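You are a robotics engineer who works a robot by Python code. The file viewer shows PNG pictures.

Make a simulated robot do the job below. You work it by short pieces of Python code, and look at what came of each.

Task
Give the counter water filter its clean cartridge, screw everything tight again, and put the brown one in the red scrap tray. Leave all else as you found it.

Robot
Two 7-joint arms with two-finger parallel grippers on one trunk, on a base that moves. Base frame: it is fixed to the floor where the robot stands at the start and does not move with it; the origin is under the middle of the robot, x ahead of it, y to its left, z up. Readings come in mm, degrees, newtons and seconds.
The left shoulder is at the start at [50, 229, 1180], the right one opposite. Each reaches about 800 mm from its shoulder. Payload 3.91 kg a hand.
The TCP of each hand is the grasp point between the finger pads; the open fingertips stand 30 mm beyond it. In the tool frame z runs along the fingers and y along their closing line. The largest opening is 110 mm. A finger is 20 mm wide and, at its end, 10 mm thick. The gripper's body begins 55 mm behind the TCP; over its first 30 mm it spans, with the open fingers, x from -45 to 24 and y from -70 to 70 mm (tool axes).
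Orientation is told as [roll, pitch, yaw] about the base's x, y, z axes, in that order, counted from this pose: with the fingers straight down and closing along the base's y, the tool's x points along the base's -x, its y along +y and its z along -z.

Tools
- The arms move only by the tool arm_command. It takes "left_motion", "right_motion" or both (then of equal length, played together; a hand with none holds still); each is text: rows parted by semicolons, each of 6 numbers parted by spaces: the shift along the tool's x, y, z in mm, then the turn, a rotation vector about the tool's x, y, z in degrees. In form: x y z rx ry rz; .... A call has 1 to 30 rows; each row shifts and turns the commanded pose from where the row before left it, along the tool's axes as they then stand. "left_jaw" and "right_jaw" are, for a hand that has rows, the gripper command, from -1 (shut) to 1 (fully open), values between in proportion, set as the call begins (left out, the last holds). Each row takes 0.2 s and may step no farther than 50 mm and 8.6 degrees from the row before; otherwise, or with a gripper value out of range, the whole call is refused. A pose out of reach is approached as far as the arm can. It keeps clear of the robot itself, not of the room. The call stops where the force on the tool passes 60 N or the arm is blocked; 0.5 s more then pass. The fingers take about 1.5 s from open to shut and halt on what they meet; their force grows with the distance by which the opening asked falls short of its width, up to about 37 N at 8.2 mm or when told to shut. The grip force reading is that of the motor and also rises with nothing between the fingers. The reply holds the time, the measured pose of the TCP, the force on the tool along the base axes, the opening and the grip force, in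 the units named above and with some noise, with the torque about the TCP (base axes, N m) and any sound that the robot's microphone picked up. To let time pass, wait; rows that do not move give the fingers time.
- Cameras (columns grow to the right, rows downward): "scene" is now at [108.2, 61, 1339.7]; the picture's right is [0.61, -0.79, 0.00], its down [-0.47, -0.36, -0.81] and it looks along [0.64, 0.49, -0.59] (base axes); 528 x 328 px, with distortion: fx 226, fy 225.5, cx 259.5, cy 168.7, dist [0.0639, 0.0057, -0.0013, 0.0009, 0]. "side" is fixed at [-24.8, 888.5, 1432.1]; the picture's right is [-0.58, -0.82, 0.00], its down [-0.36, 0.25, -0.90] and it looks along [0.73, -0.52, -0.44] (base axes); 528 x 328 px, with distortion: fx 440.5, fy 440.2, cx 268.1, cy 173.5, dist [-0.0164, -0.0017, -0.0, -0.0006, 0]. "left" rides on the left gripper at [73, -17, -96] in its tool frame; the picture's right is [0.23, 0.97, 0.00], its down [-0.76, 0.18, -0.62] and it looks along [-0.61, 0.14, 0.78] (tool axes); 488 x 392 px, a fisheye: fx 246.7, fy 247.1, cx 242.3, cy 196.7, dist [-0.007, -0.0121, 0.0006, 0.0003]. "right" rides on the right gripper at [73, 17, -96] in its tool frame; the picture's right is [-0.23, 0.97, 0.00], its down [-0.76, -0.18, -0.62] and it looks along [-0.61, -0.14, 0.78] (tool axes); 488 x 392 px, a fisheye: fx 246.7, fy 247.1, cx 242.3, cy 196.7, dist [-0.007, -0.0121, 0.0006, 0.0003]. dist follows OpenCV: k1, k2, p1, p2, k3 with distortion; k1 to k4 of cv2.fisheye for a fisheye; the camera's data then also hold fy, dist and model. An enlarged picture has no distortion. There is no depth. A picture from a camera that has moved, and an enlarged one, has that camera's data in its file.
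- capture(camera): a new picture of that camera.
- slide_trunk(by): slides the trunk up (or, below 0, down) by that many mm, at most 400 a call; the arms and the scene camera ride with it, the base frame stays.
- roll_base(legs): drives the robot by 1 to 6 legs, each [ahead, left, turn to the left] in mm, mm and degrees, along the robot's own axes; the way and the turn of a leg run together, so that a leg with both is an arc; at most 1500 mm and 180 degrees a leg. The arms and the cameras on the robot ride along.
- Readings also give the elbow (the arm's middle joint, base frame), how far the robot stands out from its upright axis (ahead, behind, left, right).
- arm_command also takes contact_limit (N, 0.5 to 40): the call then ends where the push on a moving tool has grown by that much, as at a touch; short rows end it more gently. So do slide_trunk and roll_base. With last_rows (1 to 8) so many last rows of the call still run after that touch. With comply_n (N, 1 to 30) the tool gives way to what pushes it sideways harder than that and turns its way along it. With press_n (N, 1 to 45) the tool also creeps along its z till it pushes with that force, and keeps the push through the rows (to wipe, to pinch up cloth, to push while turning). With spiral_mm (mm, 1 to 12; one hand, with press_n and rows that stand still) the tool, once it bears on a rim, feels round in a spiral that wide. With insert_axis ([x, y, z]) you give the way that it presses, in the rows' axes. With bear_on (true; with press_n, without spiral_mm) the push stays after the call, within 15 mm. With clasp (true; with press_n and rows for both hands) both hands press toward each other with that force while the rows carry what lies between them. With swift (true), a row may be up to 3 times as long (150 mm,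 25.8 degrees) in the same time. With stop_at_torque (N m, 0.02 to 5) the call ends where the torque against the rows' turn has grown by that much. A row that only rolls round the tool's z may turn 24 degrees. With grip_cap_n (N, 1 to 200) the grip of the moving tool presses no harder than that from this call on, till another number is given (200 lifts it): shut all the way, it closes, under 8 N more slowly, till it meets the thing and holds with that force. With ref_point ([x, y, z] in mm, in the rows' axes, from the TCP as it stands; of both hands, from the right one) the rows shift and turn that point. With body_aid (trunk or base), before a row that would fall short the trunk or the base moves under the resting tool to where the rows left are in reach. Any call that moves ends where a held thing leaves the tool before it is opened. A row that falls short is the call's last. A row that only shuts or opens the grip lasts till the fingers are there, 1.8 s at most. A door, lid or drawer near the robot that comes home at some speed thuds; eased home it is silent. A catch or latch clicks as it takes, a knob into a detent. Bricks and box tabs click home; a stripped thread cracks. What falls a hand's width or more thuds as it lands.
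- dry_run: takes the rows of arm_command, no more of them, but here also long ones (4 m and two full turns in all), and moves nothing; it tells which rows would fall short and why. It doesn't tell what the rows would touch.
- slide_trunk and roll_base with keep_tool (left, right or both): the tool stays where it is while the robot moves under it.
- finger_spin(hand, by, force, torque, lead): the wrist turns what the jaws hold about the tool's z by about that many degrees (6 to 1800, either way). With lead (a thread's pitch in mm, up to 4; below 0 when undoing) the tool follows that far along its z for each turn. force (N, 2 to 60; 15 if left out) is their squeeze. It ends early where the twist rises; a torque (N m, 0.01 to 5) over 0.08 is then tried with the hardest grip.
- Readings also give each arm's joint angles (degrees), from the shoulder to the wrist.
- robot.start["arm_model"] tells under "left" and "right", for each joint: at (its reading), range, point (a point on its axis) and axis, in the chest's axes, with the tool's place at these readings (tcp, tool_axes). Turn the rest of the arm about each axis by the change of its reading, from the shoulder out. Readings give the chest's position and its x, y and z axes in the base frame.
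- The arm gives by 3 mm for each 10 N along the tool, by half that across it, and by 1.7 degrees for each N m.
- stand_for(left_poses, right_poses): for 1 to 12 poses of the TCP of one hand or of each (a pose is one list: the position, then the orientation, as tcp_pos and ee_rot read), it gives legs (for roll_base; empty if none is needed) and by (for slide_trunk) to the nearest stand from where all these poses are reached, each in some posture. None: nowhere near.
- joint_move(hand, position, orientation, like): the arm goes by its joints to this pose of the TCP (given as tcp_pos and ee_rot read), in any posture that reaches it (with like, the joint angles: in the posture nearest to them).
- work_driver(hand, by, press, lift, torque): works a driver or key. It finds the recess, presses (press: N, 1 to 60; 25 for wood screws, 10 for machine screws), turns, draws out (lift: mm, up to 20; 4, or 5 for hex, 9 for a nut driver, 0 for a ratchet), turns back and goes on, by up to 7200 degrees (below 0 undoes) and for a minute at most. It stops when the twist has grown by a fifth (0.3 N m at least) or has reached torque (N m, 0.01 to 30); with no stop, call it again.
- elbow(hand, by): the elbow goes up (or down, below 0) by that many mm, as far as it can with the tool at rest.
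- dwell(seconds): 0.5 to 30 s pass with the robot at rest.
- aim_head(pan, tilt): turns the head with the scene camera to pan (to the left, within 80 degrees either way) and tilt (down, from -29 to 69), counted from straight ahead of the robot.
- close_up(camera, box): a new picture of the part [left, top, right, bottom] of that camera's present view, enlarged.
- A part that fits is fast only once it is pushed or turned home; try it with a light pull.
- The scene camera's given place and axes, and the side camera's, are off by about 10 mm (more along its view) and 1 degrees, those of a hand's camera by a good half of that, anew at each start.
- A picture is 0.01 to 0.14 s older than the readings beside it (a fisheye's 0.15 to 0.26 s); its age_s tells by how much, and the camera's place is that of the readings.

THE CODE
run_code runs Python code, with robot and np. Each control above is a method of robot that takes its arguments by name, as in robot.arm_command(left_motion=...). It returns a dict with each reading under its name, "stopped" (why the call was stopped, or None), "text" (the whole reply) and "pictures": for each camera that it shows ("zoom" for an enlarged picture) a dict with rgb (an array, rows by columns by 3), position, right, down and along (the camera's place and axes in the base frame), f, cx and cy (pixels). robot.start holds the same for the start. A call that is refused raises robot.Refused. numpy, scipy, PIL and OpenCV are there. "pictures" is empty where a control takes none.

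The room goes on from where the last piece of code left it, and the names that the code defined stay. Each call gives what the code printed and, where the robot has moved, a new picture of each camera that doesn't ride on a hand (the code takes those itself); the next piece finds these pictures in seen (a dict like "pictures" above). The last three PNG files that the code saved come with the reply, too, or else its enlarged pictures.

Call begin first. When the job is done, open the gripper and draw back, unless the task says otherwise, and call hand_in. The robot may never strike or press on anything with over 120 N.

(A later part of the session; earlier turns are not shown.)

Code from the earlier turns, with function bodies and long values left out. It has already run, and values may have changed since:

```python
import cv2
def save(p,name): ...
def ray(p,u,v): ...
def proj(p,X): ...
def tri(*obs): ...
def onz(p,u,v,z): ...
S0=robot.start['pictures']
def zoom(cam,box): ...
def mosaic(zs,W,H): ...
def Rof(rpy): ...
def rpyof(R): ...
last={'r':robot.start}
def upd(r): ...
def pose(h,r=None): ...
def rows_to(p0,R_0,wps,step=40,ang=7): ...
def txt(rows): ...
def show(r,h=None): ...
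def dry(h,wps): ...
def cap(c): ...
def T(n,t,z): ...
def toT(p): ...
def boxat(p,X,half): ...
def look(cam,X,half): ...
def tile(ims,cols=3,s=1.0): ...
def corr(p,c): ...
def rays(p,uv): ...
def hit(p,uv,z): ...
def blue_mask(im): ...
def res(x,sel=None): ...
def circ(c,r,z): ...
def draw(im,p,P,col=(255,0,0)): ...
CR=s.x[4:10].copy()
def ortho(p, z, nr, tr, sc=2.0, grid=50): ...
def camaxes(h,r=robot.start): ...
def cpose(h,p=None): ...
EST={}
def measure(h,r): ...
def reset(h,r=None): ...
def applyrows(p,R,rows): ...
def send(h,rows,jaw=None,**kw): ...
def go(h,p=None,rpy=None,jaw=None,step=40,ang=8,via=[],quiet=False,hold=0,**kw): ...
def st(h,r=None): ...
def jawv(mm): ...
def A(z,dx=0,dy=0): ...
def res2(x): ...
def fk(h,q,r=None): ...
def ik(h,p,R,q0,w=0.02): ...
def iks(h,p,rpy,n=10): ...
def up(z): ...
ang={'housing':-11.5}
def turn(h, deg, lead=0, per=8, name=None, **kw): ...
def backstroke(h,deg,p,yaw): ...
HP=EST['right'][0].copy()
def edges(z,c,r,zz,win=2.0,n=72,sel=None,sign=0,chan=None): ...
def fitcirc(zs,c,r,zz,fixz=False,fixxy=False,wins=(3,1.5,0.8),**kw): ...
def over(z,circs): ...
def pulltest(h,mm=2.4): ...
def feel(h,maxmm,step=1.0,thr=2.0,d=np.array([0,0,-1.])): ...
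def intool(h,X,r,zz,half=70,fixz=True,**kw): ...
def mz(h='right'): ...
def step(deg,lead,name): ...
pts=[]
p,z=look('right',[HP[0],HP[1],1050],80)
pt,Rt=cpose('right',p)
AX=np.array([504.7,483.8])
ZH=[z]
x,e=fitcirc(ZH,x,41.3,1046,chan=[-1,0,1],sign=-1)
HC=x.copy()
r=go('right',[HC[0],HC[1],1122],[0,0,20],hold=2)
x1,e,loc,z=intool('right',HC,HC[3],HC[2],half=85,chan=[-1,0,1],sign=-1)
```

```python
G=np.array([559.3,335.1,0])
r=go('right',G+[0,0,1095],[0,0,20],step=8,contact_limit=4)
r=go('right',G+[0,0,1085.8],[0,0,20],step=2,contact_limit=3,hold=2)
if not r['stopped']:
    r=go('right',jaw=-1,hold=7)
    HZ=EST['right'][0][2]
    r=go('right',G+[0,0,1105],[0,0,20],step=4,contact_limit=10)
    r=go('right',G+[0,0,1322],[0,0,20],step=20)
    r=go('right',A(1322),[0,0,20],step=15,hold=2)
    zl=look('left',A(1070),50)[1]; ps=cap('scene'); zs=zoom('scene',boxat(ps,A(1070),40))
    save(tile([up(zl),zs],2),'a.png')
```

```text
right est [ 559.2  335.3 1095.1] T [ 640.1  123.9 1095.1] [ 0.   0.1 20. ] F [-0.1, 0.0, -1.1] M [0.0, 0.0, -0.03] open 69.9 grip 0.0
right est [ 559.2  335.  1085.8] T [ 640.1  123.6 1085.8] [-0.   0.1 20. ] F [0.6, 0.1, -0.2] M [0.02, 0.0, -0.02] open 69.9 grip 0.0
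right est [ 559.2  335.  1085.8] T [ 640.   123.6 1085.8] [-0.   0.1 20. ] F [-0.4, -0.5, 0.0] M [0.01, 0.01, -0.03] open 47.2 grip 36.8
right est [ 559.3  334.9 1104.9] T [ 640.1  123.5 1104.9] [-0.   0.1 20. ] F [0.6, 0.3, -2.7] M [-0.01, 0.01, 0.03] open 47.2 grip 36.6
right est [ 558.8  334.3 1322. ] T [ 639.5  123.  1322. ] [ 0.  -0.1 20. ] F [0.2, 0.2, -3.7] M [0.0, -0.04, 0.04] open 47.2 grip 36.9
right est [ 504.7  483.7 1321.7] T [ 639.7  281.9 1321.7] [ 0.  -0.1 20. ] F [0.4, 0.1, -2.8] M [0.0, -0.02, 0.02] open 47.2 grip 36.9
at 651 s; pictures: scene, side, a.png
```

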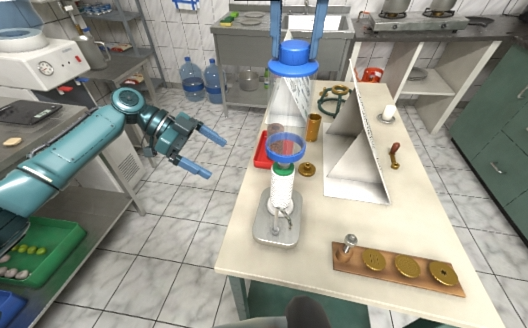

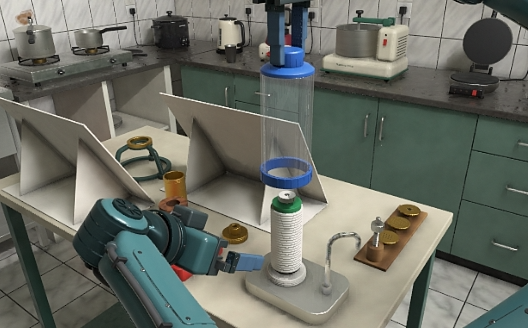

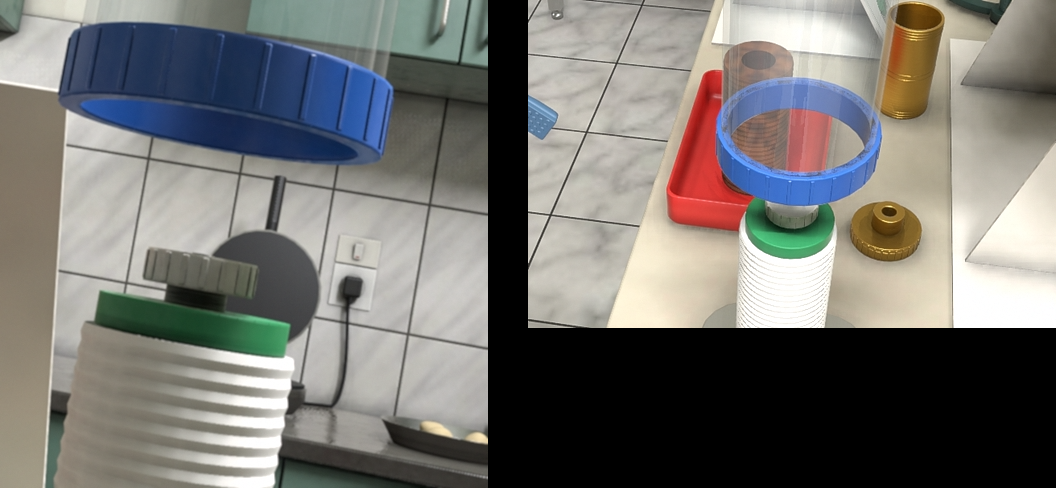

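```python
r=go('right',A(1250),[0,0,20],step=8,contact_limit=4)
if not r['stopped']: r=go('right',A(1132),[0,0,20],step=10,contact_limit=4,hold=2)
reset('left'); r=go('left',T(638,480,945),[0,-55,-70],hold=2)
zl=look('left',A(905),48)[1]; ps=cap('scene'); zs=zoom('scene',boxat(ps,A(905),28)); zd=zoom('side',[250,245,330,295])
save(tile([up(zl),zs,zd],3),'a.png')
```

```text
right est [ 505.   483.5 1249.8] T [ 639.9  281.6 1249.8] [ 0.  0. 20.] F [0.6, 0.8, -2.5] M [0.02, 0.0, 0.0] open 47.2 grip 36.5
right est [ 504.8  484.2 1131.7] T [ 640.   282.4 1131.7] [ 0.   0.1 20. ] F [-0.1, 0.3, -1.3] M [0.0, 0.0, 0.03] open 47.2 grip 36.5
left est [434.2 667.9 944.9] T [636.5 479.2 944.9] [  0.  -54.9 -70.2] F [-0.1, 0.0, 0.7] M [0.02, 0.0, -0.02] open 109.8 grip 0.1
at 661 s; pictures: scene, side, a.png
```

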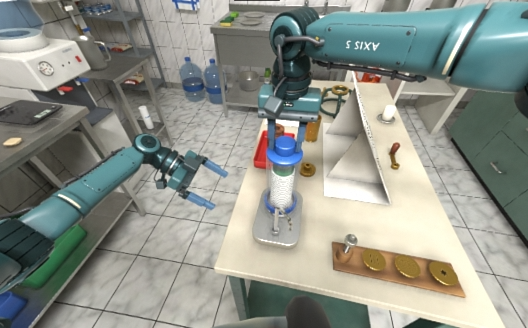

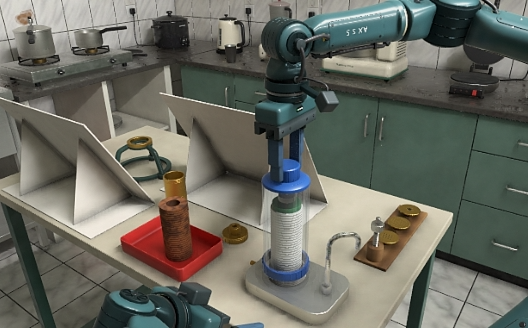

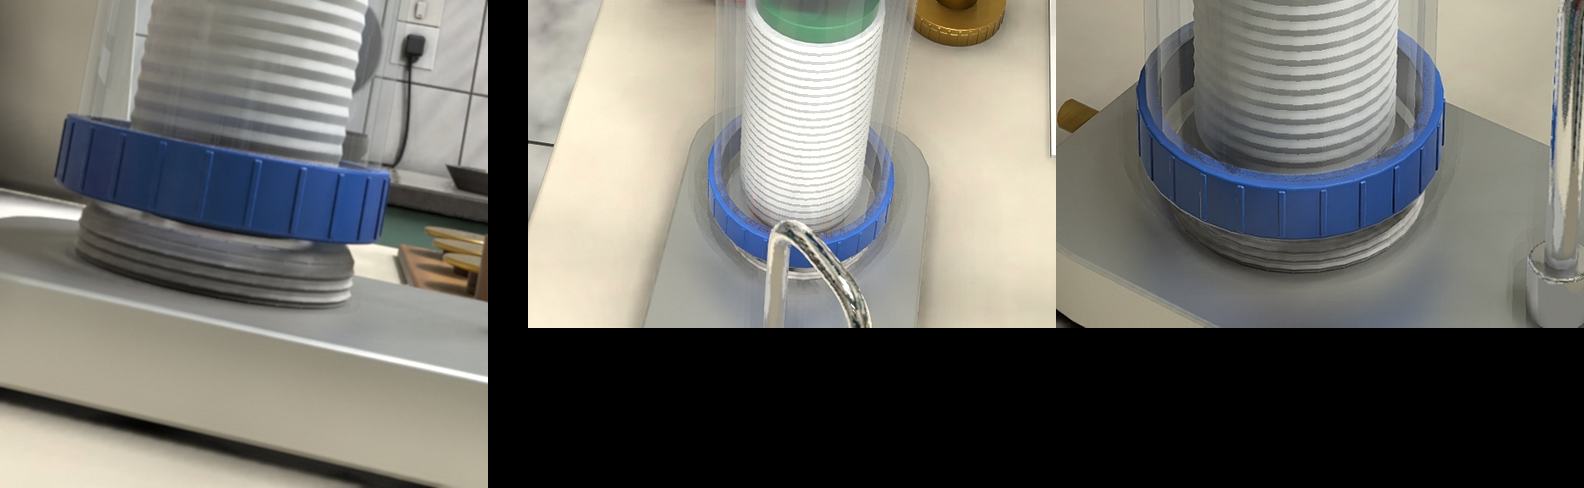

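```python
r=go('right',EST['right'][0]+[-0.8,-0.7,-3],step=2,hold=2,contact_limit=4)
print(feel('right',13,thr=5))
zl=look('left',A(900),48)[1]; zd=zoom('side',[250,245,330,295])
save(tile([up(zl),zd],2),'a.png')
```

```text
right est [ 504.2  483.6 1128.8] T [ 639.2  282.  1128.8] [ 0.   0.1 20. ] F [0.4, 0.3, -3.3] M [0.0, 0.0, 0.03] open 47.2 grip 36.3
   [ 504.1  483.8 1127.9] [-0.5 -0.1 -0.6] [0.0, -0.01, -0.03]
   [ 504.   483.8 1126.9] [ 0.2 -0.2 -1.3] [0.0, 0.0, -0.03]
   [ 503.9  483.8 1126.1] [ 0.   0.  -0.9] [0.02, 0.01, -0.01]
   [ 504.   484.  1124.9] [ 0.7 -0.4 -0.9] [-0.02, -0.01, -0.04]
   [ 504.   483.8 1123.8] [-0.8 -3.3 -1.9] [0.09, 0.12, 0.02]
   [ 503.9  483.7 1122.9] [ 0.1 -3.  -1.4] [0.09, 0.02, 0.03]
   [ 503.9  483.6 1122.2] [ 0.3 -2.9  2.8] [0.02, 0.06, 0.03]
   [ 503.9  483.4 1121.5] [ 0.5 -3.   2.7] [0.05, 0.04, 0.05]
   [ 503.9  483.4 1121. ] [ 0.5 -3.1  4.9] [-0.01, 0.05, -0.02]
   [ 503.9  483.3 1120.6] [ 0.2 -3.6  5.7] [-0.01, 0.08, 0.01]
True
at 671 s; pictures: scene, side, a.png
```

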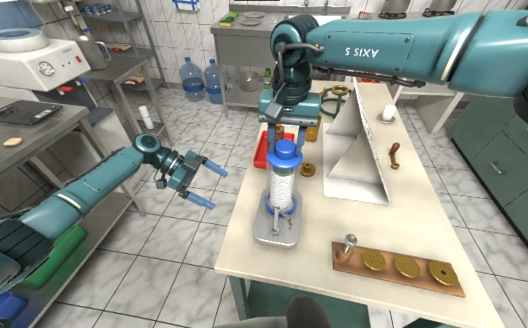

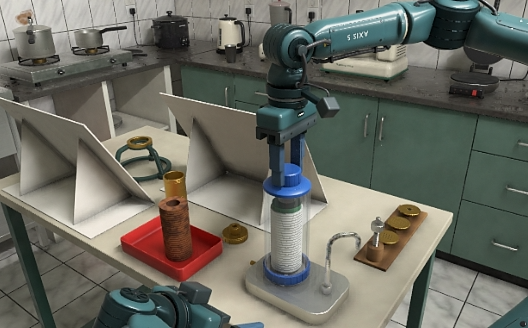

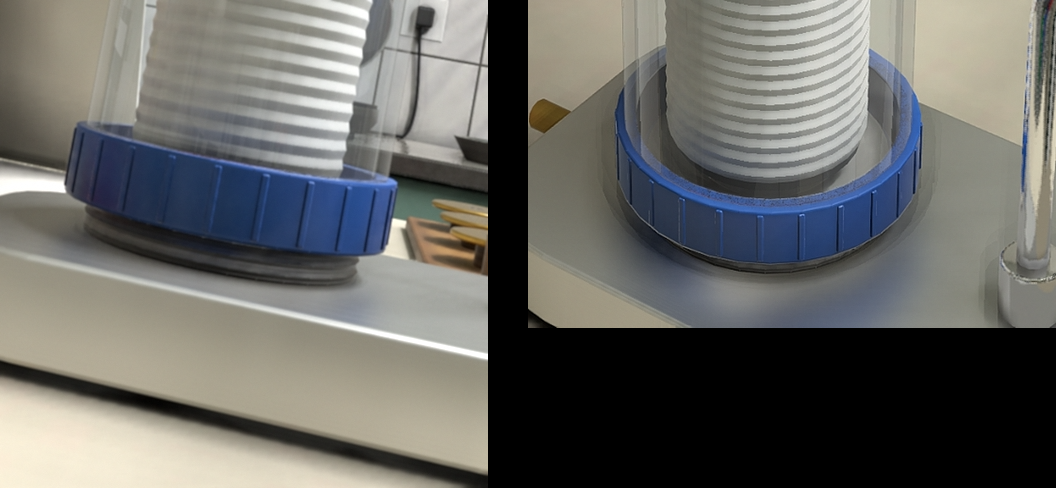

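```python
ang['housing']=0
send('right',[list(EST['right'][1].T@np.array([0,-0.3,0]))+[0,0,0]])
for i in range(6):
    r=turn('right',45,3,name='housing',stop_at_torque=0.25)
    if r['stopped']: break
zl=look('left',A(900),48)[1]
f=pulltest('right',4)
zl2=look('left',A(900),48)[1]
send('right',[[0,0,3,0,0,0],[0]*6,[0]*6]); st('right')
save(tile([up(zl),up(zl2)],2),'a.png')
```

```text
ang 45 pos [ 503.9  482.9 1121. ] yaw -25.0 F [-1.2, -1.3, 6.0] M [-0.13, 0.06, 0.02] op 47.2 q7 -74.2  
ang 90 pos [ 504.  483. 1121.] yaw -70.0 F [-1.0, -0.8, 6.9] M [-0.12, 0.06, 0.02] op 47.2 q7 -30.0  
ang 135 pos [ 504.   483.1 1121. ] yaw -115.0 F [0.8, -0.7, 6.0] M [-0.11, 0.07, 0.03] op 47.2 q7 13.5  
ang 180 pos [ 504.1  483.2 1120.9] yaw -160.0 F [1.4, -0.7, 6.6] M [-0.14, 0.11, 0.04] op 47.2 q7 56.7  
ang 225 pos [ 504.2  483.1 1120.8] yaw 155.0 F [3.7, -2.9, 8.7] M [-0.39, -0.03, 0.04] op 47.2 q7 98.8  
ang 270 pos [ 504.3  483.  1120.6] yaw 110.0 F [-0.4, -2.7, 8.8] M [-0.14, 0.12, 0.07] op 47.2 q7 141.9  
  pull 1.9 [ 504.4  483.  1124. ]
right est [ 504.4  482.9 1121.1] T [ 639.2  281.3 1121.1] [  0.    0.2 110. ] F [1.1, -3.2, 4.7] M [-0.07, 0.08, -0.01] open 47.2 grip 37.0
at 682 s; pictures: scene, side, a.png
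```

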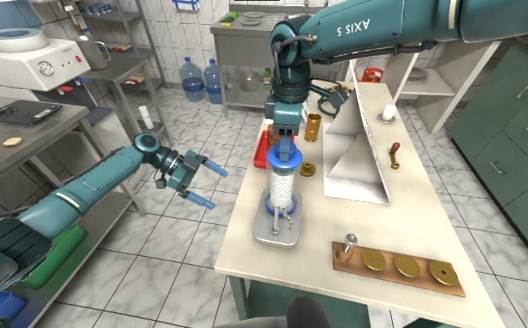

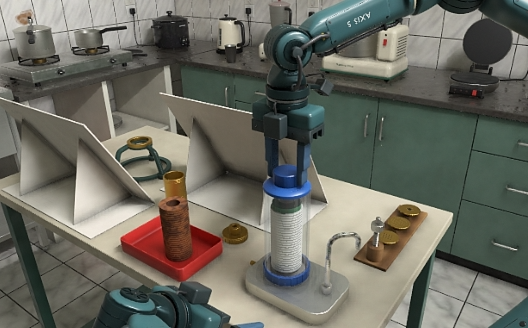

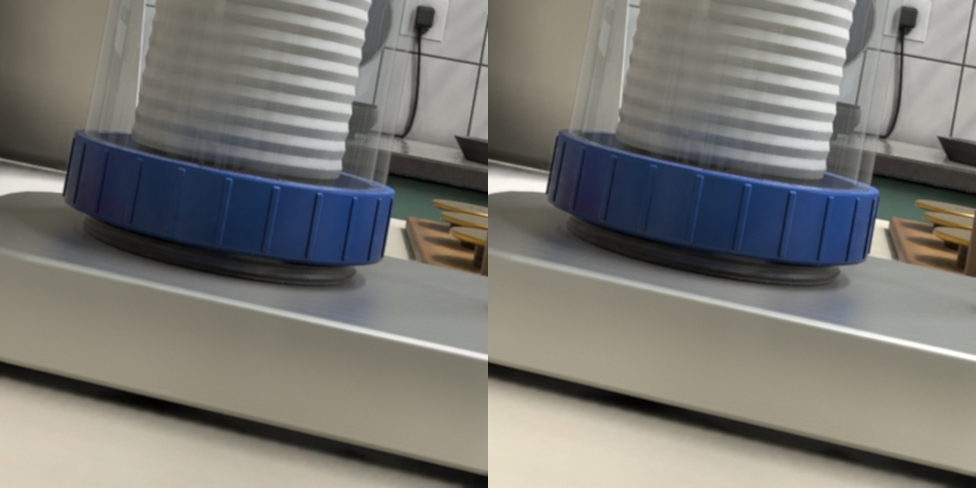

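```python
done=False
for k in range(2):
    r=go('right',jaw=jawv(62),hold=4,quiet=True); reset('right')
    zt=1121.5-3*ang['housing']/360
    r=backstroke('right',-310 if k==0 else -315,A(zt,-0.2,-0.5),60)
    r=go('right',jaw=-1,hold=4,quiet=True)
    for i in range(7):
        r=turn('right',45,3,name='housing',stop_at_torque=0.2)
        if r['stopped'] or r['right_moment'][2]>0.18: done=True; break
    if done: break
zl=look('left',A(900),48)[1]
save(tile([up(zl2),up(zl)],2),'a.png')
```

```text
ang 315 pos [ 504.3  483.8 1118.4] yaw 15.0 F [0.2, 1.7, 2.7] M [-0.29, -0.09, 0.06] op 47.1 q7 -113.1  
ang 360 pos [ 504.4  483.6 1118.1] yaw -30.0 F [1.6, 2.3, 3.3] M [-0.29, 0.27, 0.06] op 47.1 q7 -68.6  
ang 405 pos [ 504.5  483.4 1117.8] yaw -75.0 F [-0.4, -0.5, 3.5] M [-0.09, 0.25, 0.05] op 47.1 q7 -24.7  
ang 450 pos [ 504.4  483.1 1117.4] yaw -120.0 F [-0.9, -2.5, 3.1] M [0.11, 0.39, 0.04] op 47.1 q7 19.1  
ang 495 pos [ 504.3  483.  1117. ] yaw -165.0 F [0.5, 0.6, 4.8] M [0.11, 0.32, 0.02] op 47.1 q7 63.4  
ang 540 pos [ 504.   483.2 1116.6] yaw 150.0 F [0.5, -1.2, 4.9] M [0.19, 0.15, 0.05] op 47.1 q7 106.0  
ang 585 pos [ 503.9  483.3 1116.1] yaw 105.0 F [0.1, 0.5, 5.4] M [-0.06, 0.03, 0.04] op 47.1 q7 147.9  
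ang 630 pos [ 504.6  483.4 1115.5] yaw 15.0 F [-0.2, -0.7, -0.7] M [0.03, 0.01, 0.05] op 47.0 q7 -113.0  
ang 675 pos [ 504.5  483.3 1114.9] yaw -30.0 F [-0.1, 0.2, -0.5] M [0.0, -0.03, 0.06] op 47.0 q7 -68.5  
ang 720 pos [ 504.5  483.3 1114.5] yaw -75.0 F [-1.1, 2.0, 1.8] M [-0.04, 0.01, 0.04] op 47.0 q7 -24.0  
ang 765 pos [ 504.4  483.2 1114.2] yaw -120.0 F [-0.6, -1.3, -0.8] M [0.13, -0.26, 0.08] op 47.0 q7 19.8  
ang 810 pos [ 504.3  483.2 1114. ] yaw -165.0 F [-1.5, -1.1, 1.9] M [0.09, -0.25, 0.03] op 47.0 q7 63.2  
ang 855 pos [ 504.3  483.4 1113.5] yaw 150.0 F [-0.9, 0.6, 3.0] M [0.13, -0.24, 0.03] op 47.0 q7 106.4  
ang 900 pos [ 504.2  483.4 1113.1] yaw 105.0 F [-0.1, 0.7, 2.8] M [0.04, 0.03, 0.05] op 47.0 q7 148.3
at 718 s; pictures: scene, side, a.png
```

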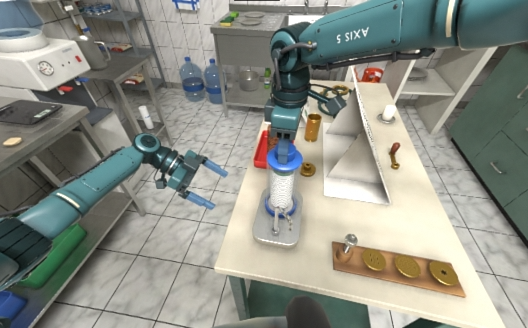

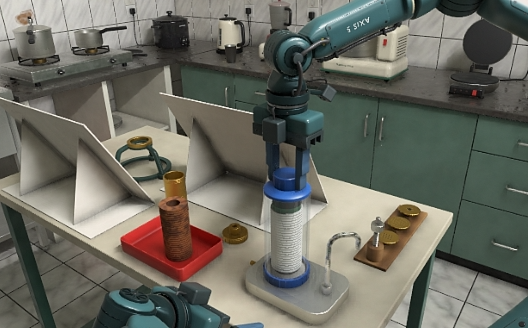

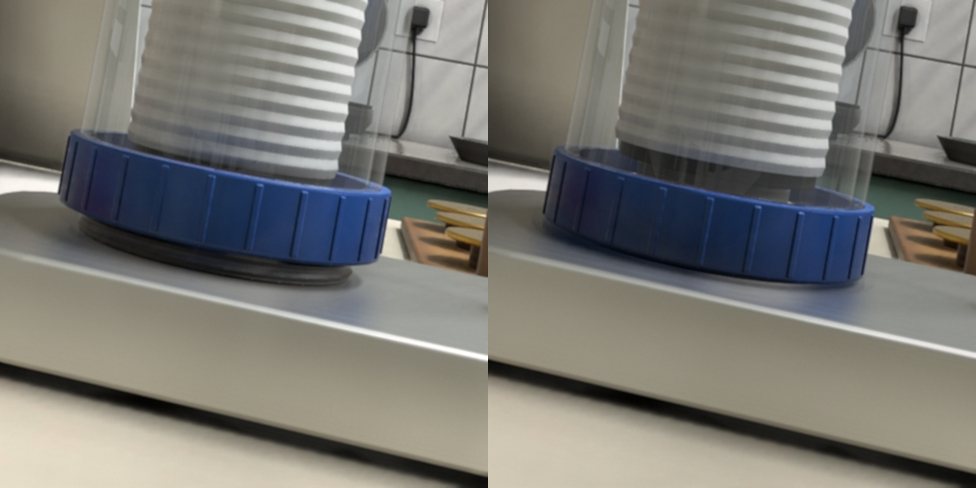

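```python
r=go('right',jaw=jawv(62),hold=4,quiet=True); reset('right')
r=backstroke('right',-315,A(1113.5,-0.3,-0.5),60)
r=go('right',jaw=-1,hold=4,quiet=True)
BOXB=boxat(cap('left'),T(615,300,885),85); zb0=zoom('left',BOXB)
m=0
while last['r']['right_joint angles'][6]<150:
    m=step(15 if m<0.1 else (6 if m<0.3 else 3),3,'housing')
    if m>0.55: break
zb1=zoom('left',BOXB)
d=cv2.absdiff(zb0['rgb'],zb1['rgb'])
save(tile([up(zb0),up(zb1),up(np.clip(d.astype(int)*4,0,255).astype(np.uint8))],3),'a.png')
```

```text
ang 915 z [ 504.2  483.  1112.8] F [0.0, -1.3, 1.0] M [-0.05, -0.02, 0.06] op 47.1 q7 -143.1  
ang 930 z [ 504.1  483.  1112.7] F [-0.8, 0.3, 0.0] M [-0.02, 0.01, -0.01] op 47.1 q7 -128.2  
ang 945 z [ 504.2  482.9 1112.6] F [-0.4, 0.3, 0.6] M [-0.01, 0.01, -0.01] op 47.1 q7 -113.1  
ang 960 z [ 504.1  482.8 1112.5] F [-2.3, -1.4, 0.7] M [-0.04, 0.02, 0.01] op 47.1 q7 -98.5  
ang 975 z [ 504.2  482.8 1112.3] F [-0.8, -0.9, -0.4] M [0.26, 0.11, -0.01] op 47.1 q7 -83.3  
ang 990 z [ 504.3  482.9 1112.1] F [-1.2, -2.8, -0.5] M [0.28, -0.25, 0.01] op 47.1 q7 -68.8  
ang 1005 z [ 504.3  482.8 1112. ] F [-0.1, -3.3, -0.2] M [0.14, -0.22, 0.04] op 47.1 q7 -53.5  
ang 1020 z [ 504.3  482.9 1111.8] F [-0.9, -3.7, 0.0] M [0.19, -0.23, 0.04] op 47.1 q7 -38.8  
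ang 1035 z [ 504.3  482.9 1111.7] F [1.0, -0.1, -0.4] M [0.1, -0.24, -0.01] op 47.1 q7 -24.0  
ang 1050 z [ 504.3  483.  1111.6] F [-2.1, -1.3, -0.1] M [0.14, -0.26, 0.06] op 47.1 q7 -9.4  
ang 1065 z [ 504.2  483.1 1111.6] F [-2.6, -2.4, -0.6] M [0.11, -0.29, 0.23] op 47.1 q7 4.9  
ang 1071 z [ 504.1  483.  1111.6] F [-1.4, -0.8, -0.8] M [0.14, -0.21, 0.3] op 47.1 q7 10.6  
ang 1074 z [ 504.1  483.1 1111.6] F [-0.7, -0.4, 0.5] M [0.08, -0.24, 0.39] op 47.1 q7 13.4  
ang 1077 z [ 504.   483.1 1111.6] F [0.3, 1.4, -1.3] M [-0.12, -0.38, 0.37] op 47.1 q7 16.4  
ang 1080 z [ 504.   483.2 1111.7] F [-1.8, 0.4, 0.5] M [-0.08, -0.41, 0.39] op 47.1 q7 19.1  
ang 1083 z [ 504.   483.1 1111.6] F [1.8, 1.5, 0.4] M [-0.12, -0.28, 0.86] op 47.1 q7 21.3
at 743 s; pictures: scene, side, a.png
```

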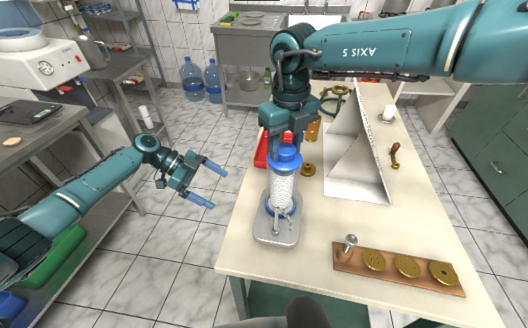

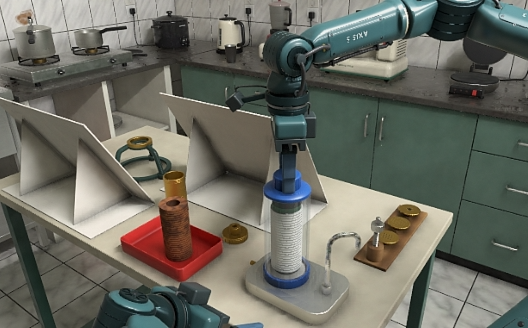

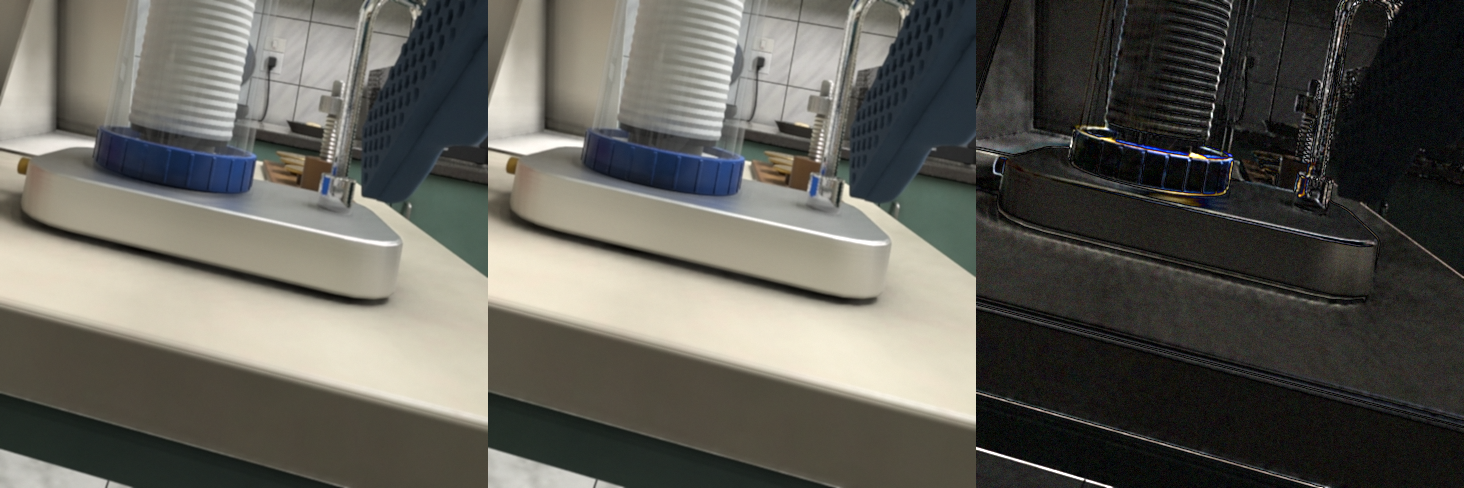

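```python
r=go('right',jaw=jawv(75),hold=6); reset('right')
r=go('right',EST['right'][0]+[0,0,90],step=15,jaw=jawv(75))
y=rpyof(EST['right'][1])[2]; print(y)
send('right',[[0,0,0,0,0,-(20-y)/8]]*8,jaw=1)
r=go('right',T(620,283,1230),[0,0,20],hold=2)
pf=cap('right')
r=go('right',T(430,60,1250),[0,0,20])
reset('left'); r=go('left',T(638,490,1040),[0,-55,-70],hold=2)
zl=look('left',A(980),130)[1]; zt_=look('left',A(1055),35)[1]
r=go('left',T(480,640,1000),[0,-55,-60])
r=upd(robot.dwell(seconds=2))
now=cap('side'); d=cv2.absdiff(now['rgb'],S0['side']['rgb'])
save(tile([S0['side'],now,np.clip(d.astype(int)*3,0,255).astype(np.uint8),zoom('side',[110,150,440,328])],2,1.4),'a.png')
save(tile([up(zl),up(zt_),pf],3),'b.png')
```

```text
right est [ 503.9  483.1 1111.7] T [ 638.7  281.6 1111.7] [ 1.000e-01  1.000e-01 -1.223e+02] F [-0.5, -0.6, -0.7] M [-0.03, 0.0, 0.01] open 75.1 grip 0.1
right est [ 503.4  483.4 1201.5] T [ 638.4  282.1 1201.5] [ 1.000e-01  1.000e-01 -1.229e+02] F [0.3, 0.4, 0.0] M [0.01, 0.01, -0.01] open 75.1 grip 0.1
-122.91081709301803
right est [ 485.9  478.  1230. ] T [ 620.1  282.9 1230. ] [-0.   0.1 20. ] F [-0.4, 0.3, 0.0] M [0.02, 0.01, 0.03] open 110.0 grip 0.0
right est [ 383.2  202.8 1248.4] T [ 429.4   59.5 1248.4] [ 0.1  0.  20. ] F [0.8, -0.6, -0.3] M [-0.01, 0.03, -0.01] open 110.0 grip 0.1
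left est [ 431.   679.2 1041. ] T [ 637.3  490.9 1041. ] [ -0.  -55.1 -69.9] F [0.7, 0.4, 0.4] M [-0.02, 0.02, 0.01] open 109.8 grip 0.0
left est [232.6 766.5 999.5] T [480.7 640.7 999.5] [  0.1 -55.1 -60.1] F [-0.2, 0.6, -0.4] M [0.01, -0.01, 0.0] open 109.8 grip 0.0
at 757 s; pictures: scene, side, a.png, b.png
```

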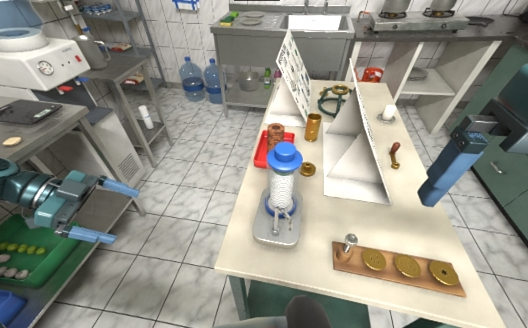

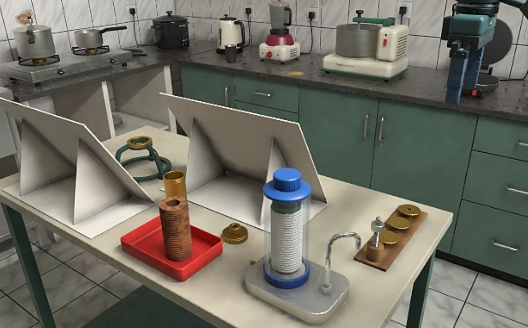

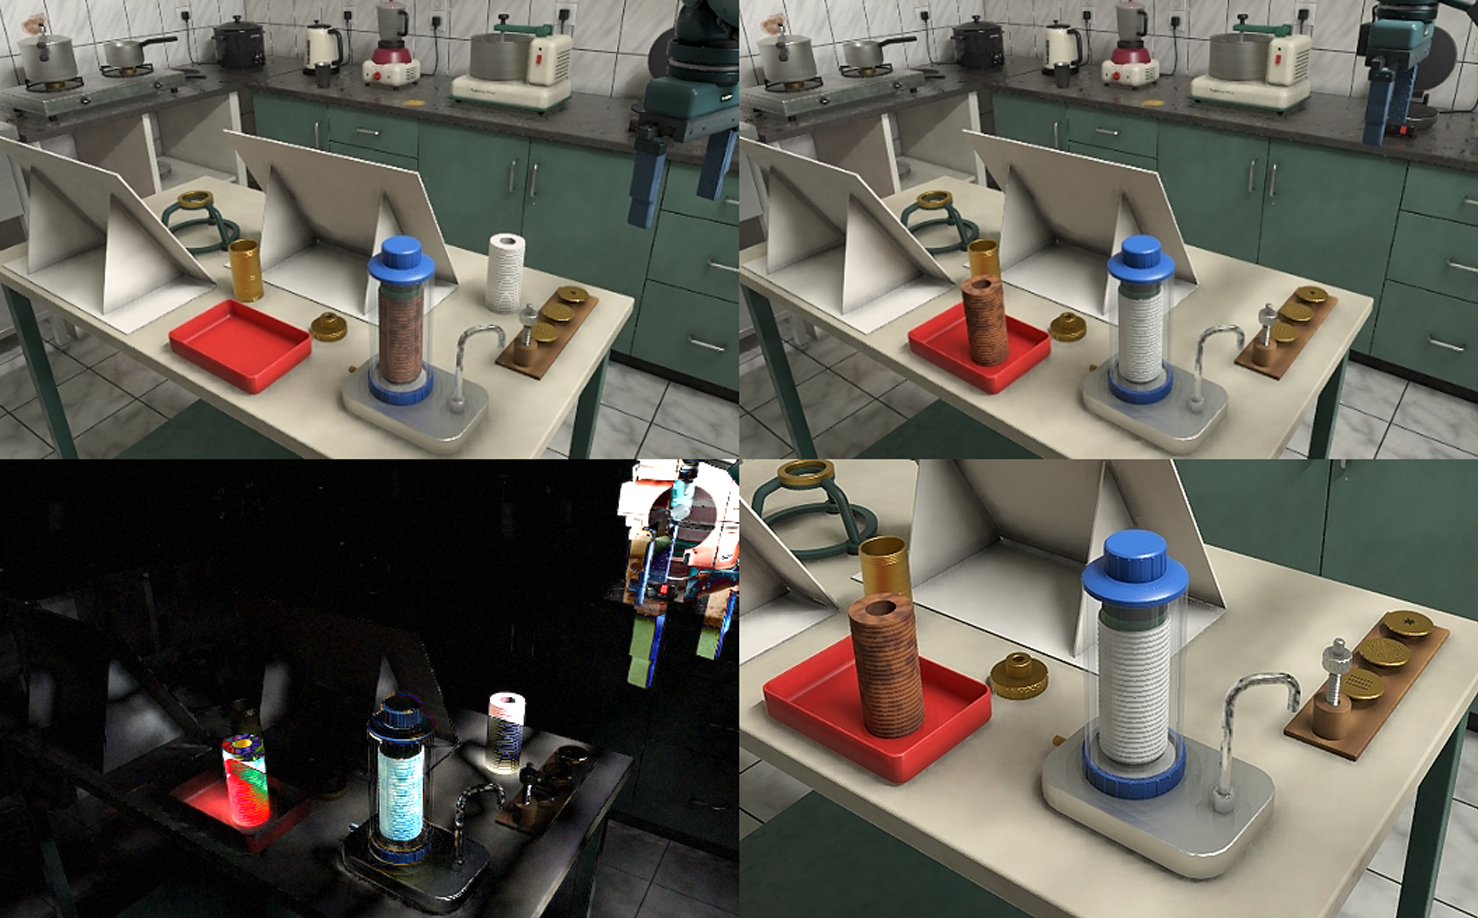

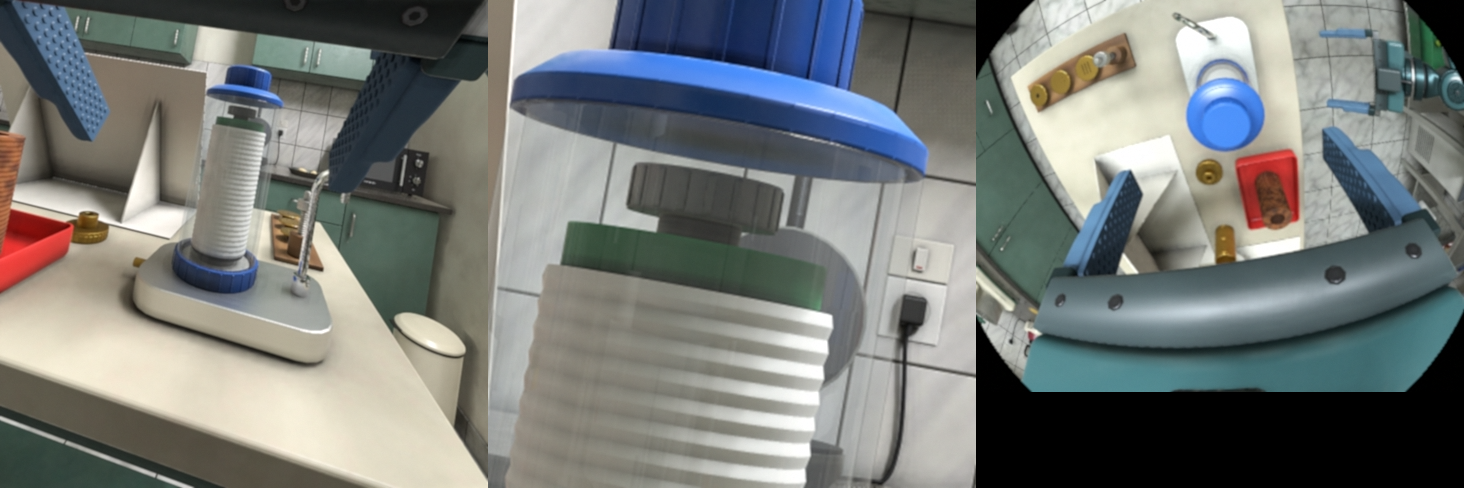

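Request:
hand_in()

```text
Handed in.
```

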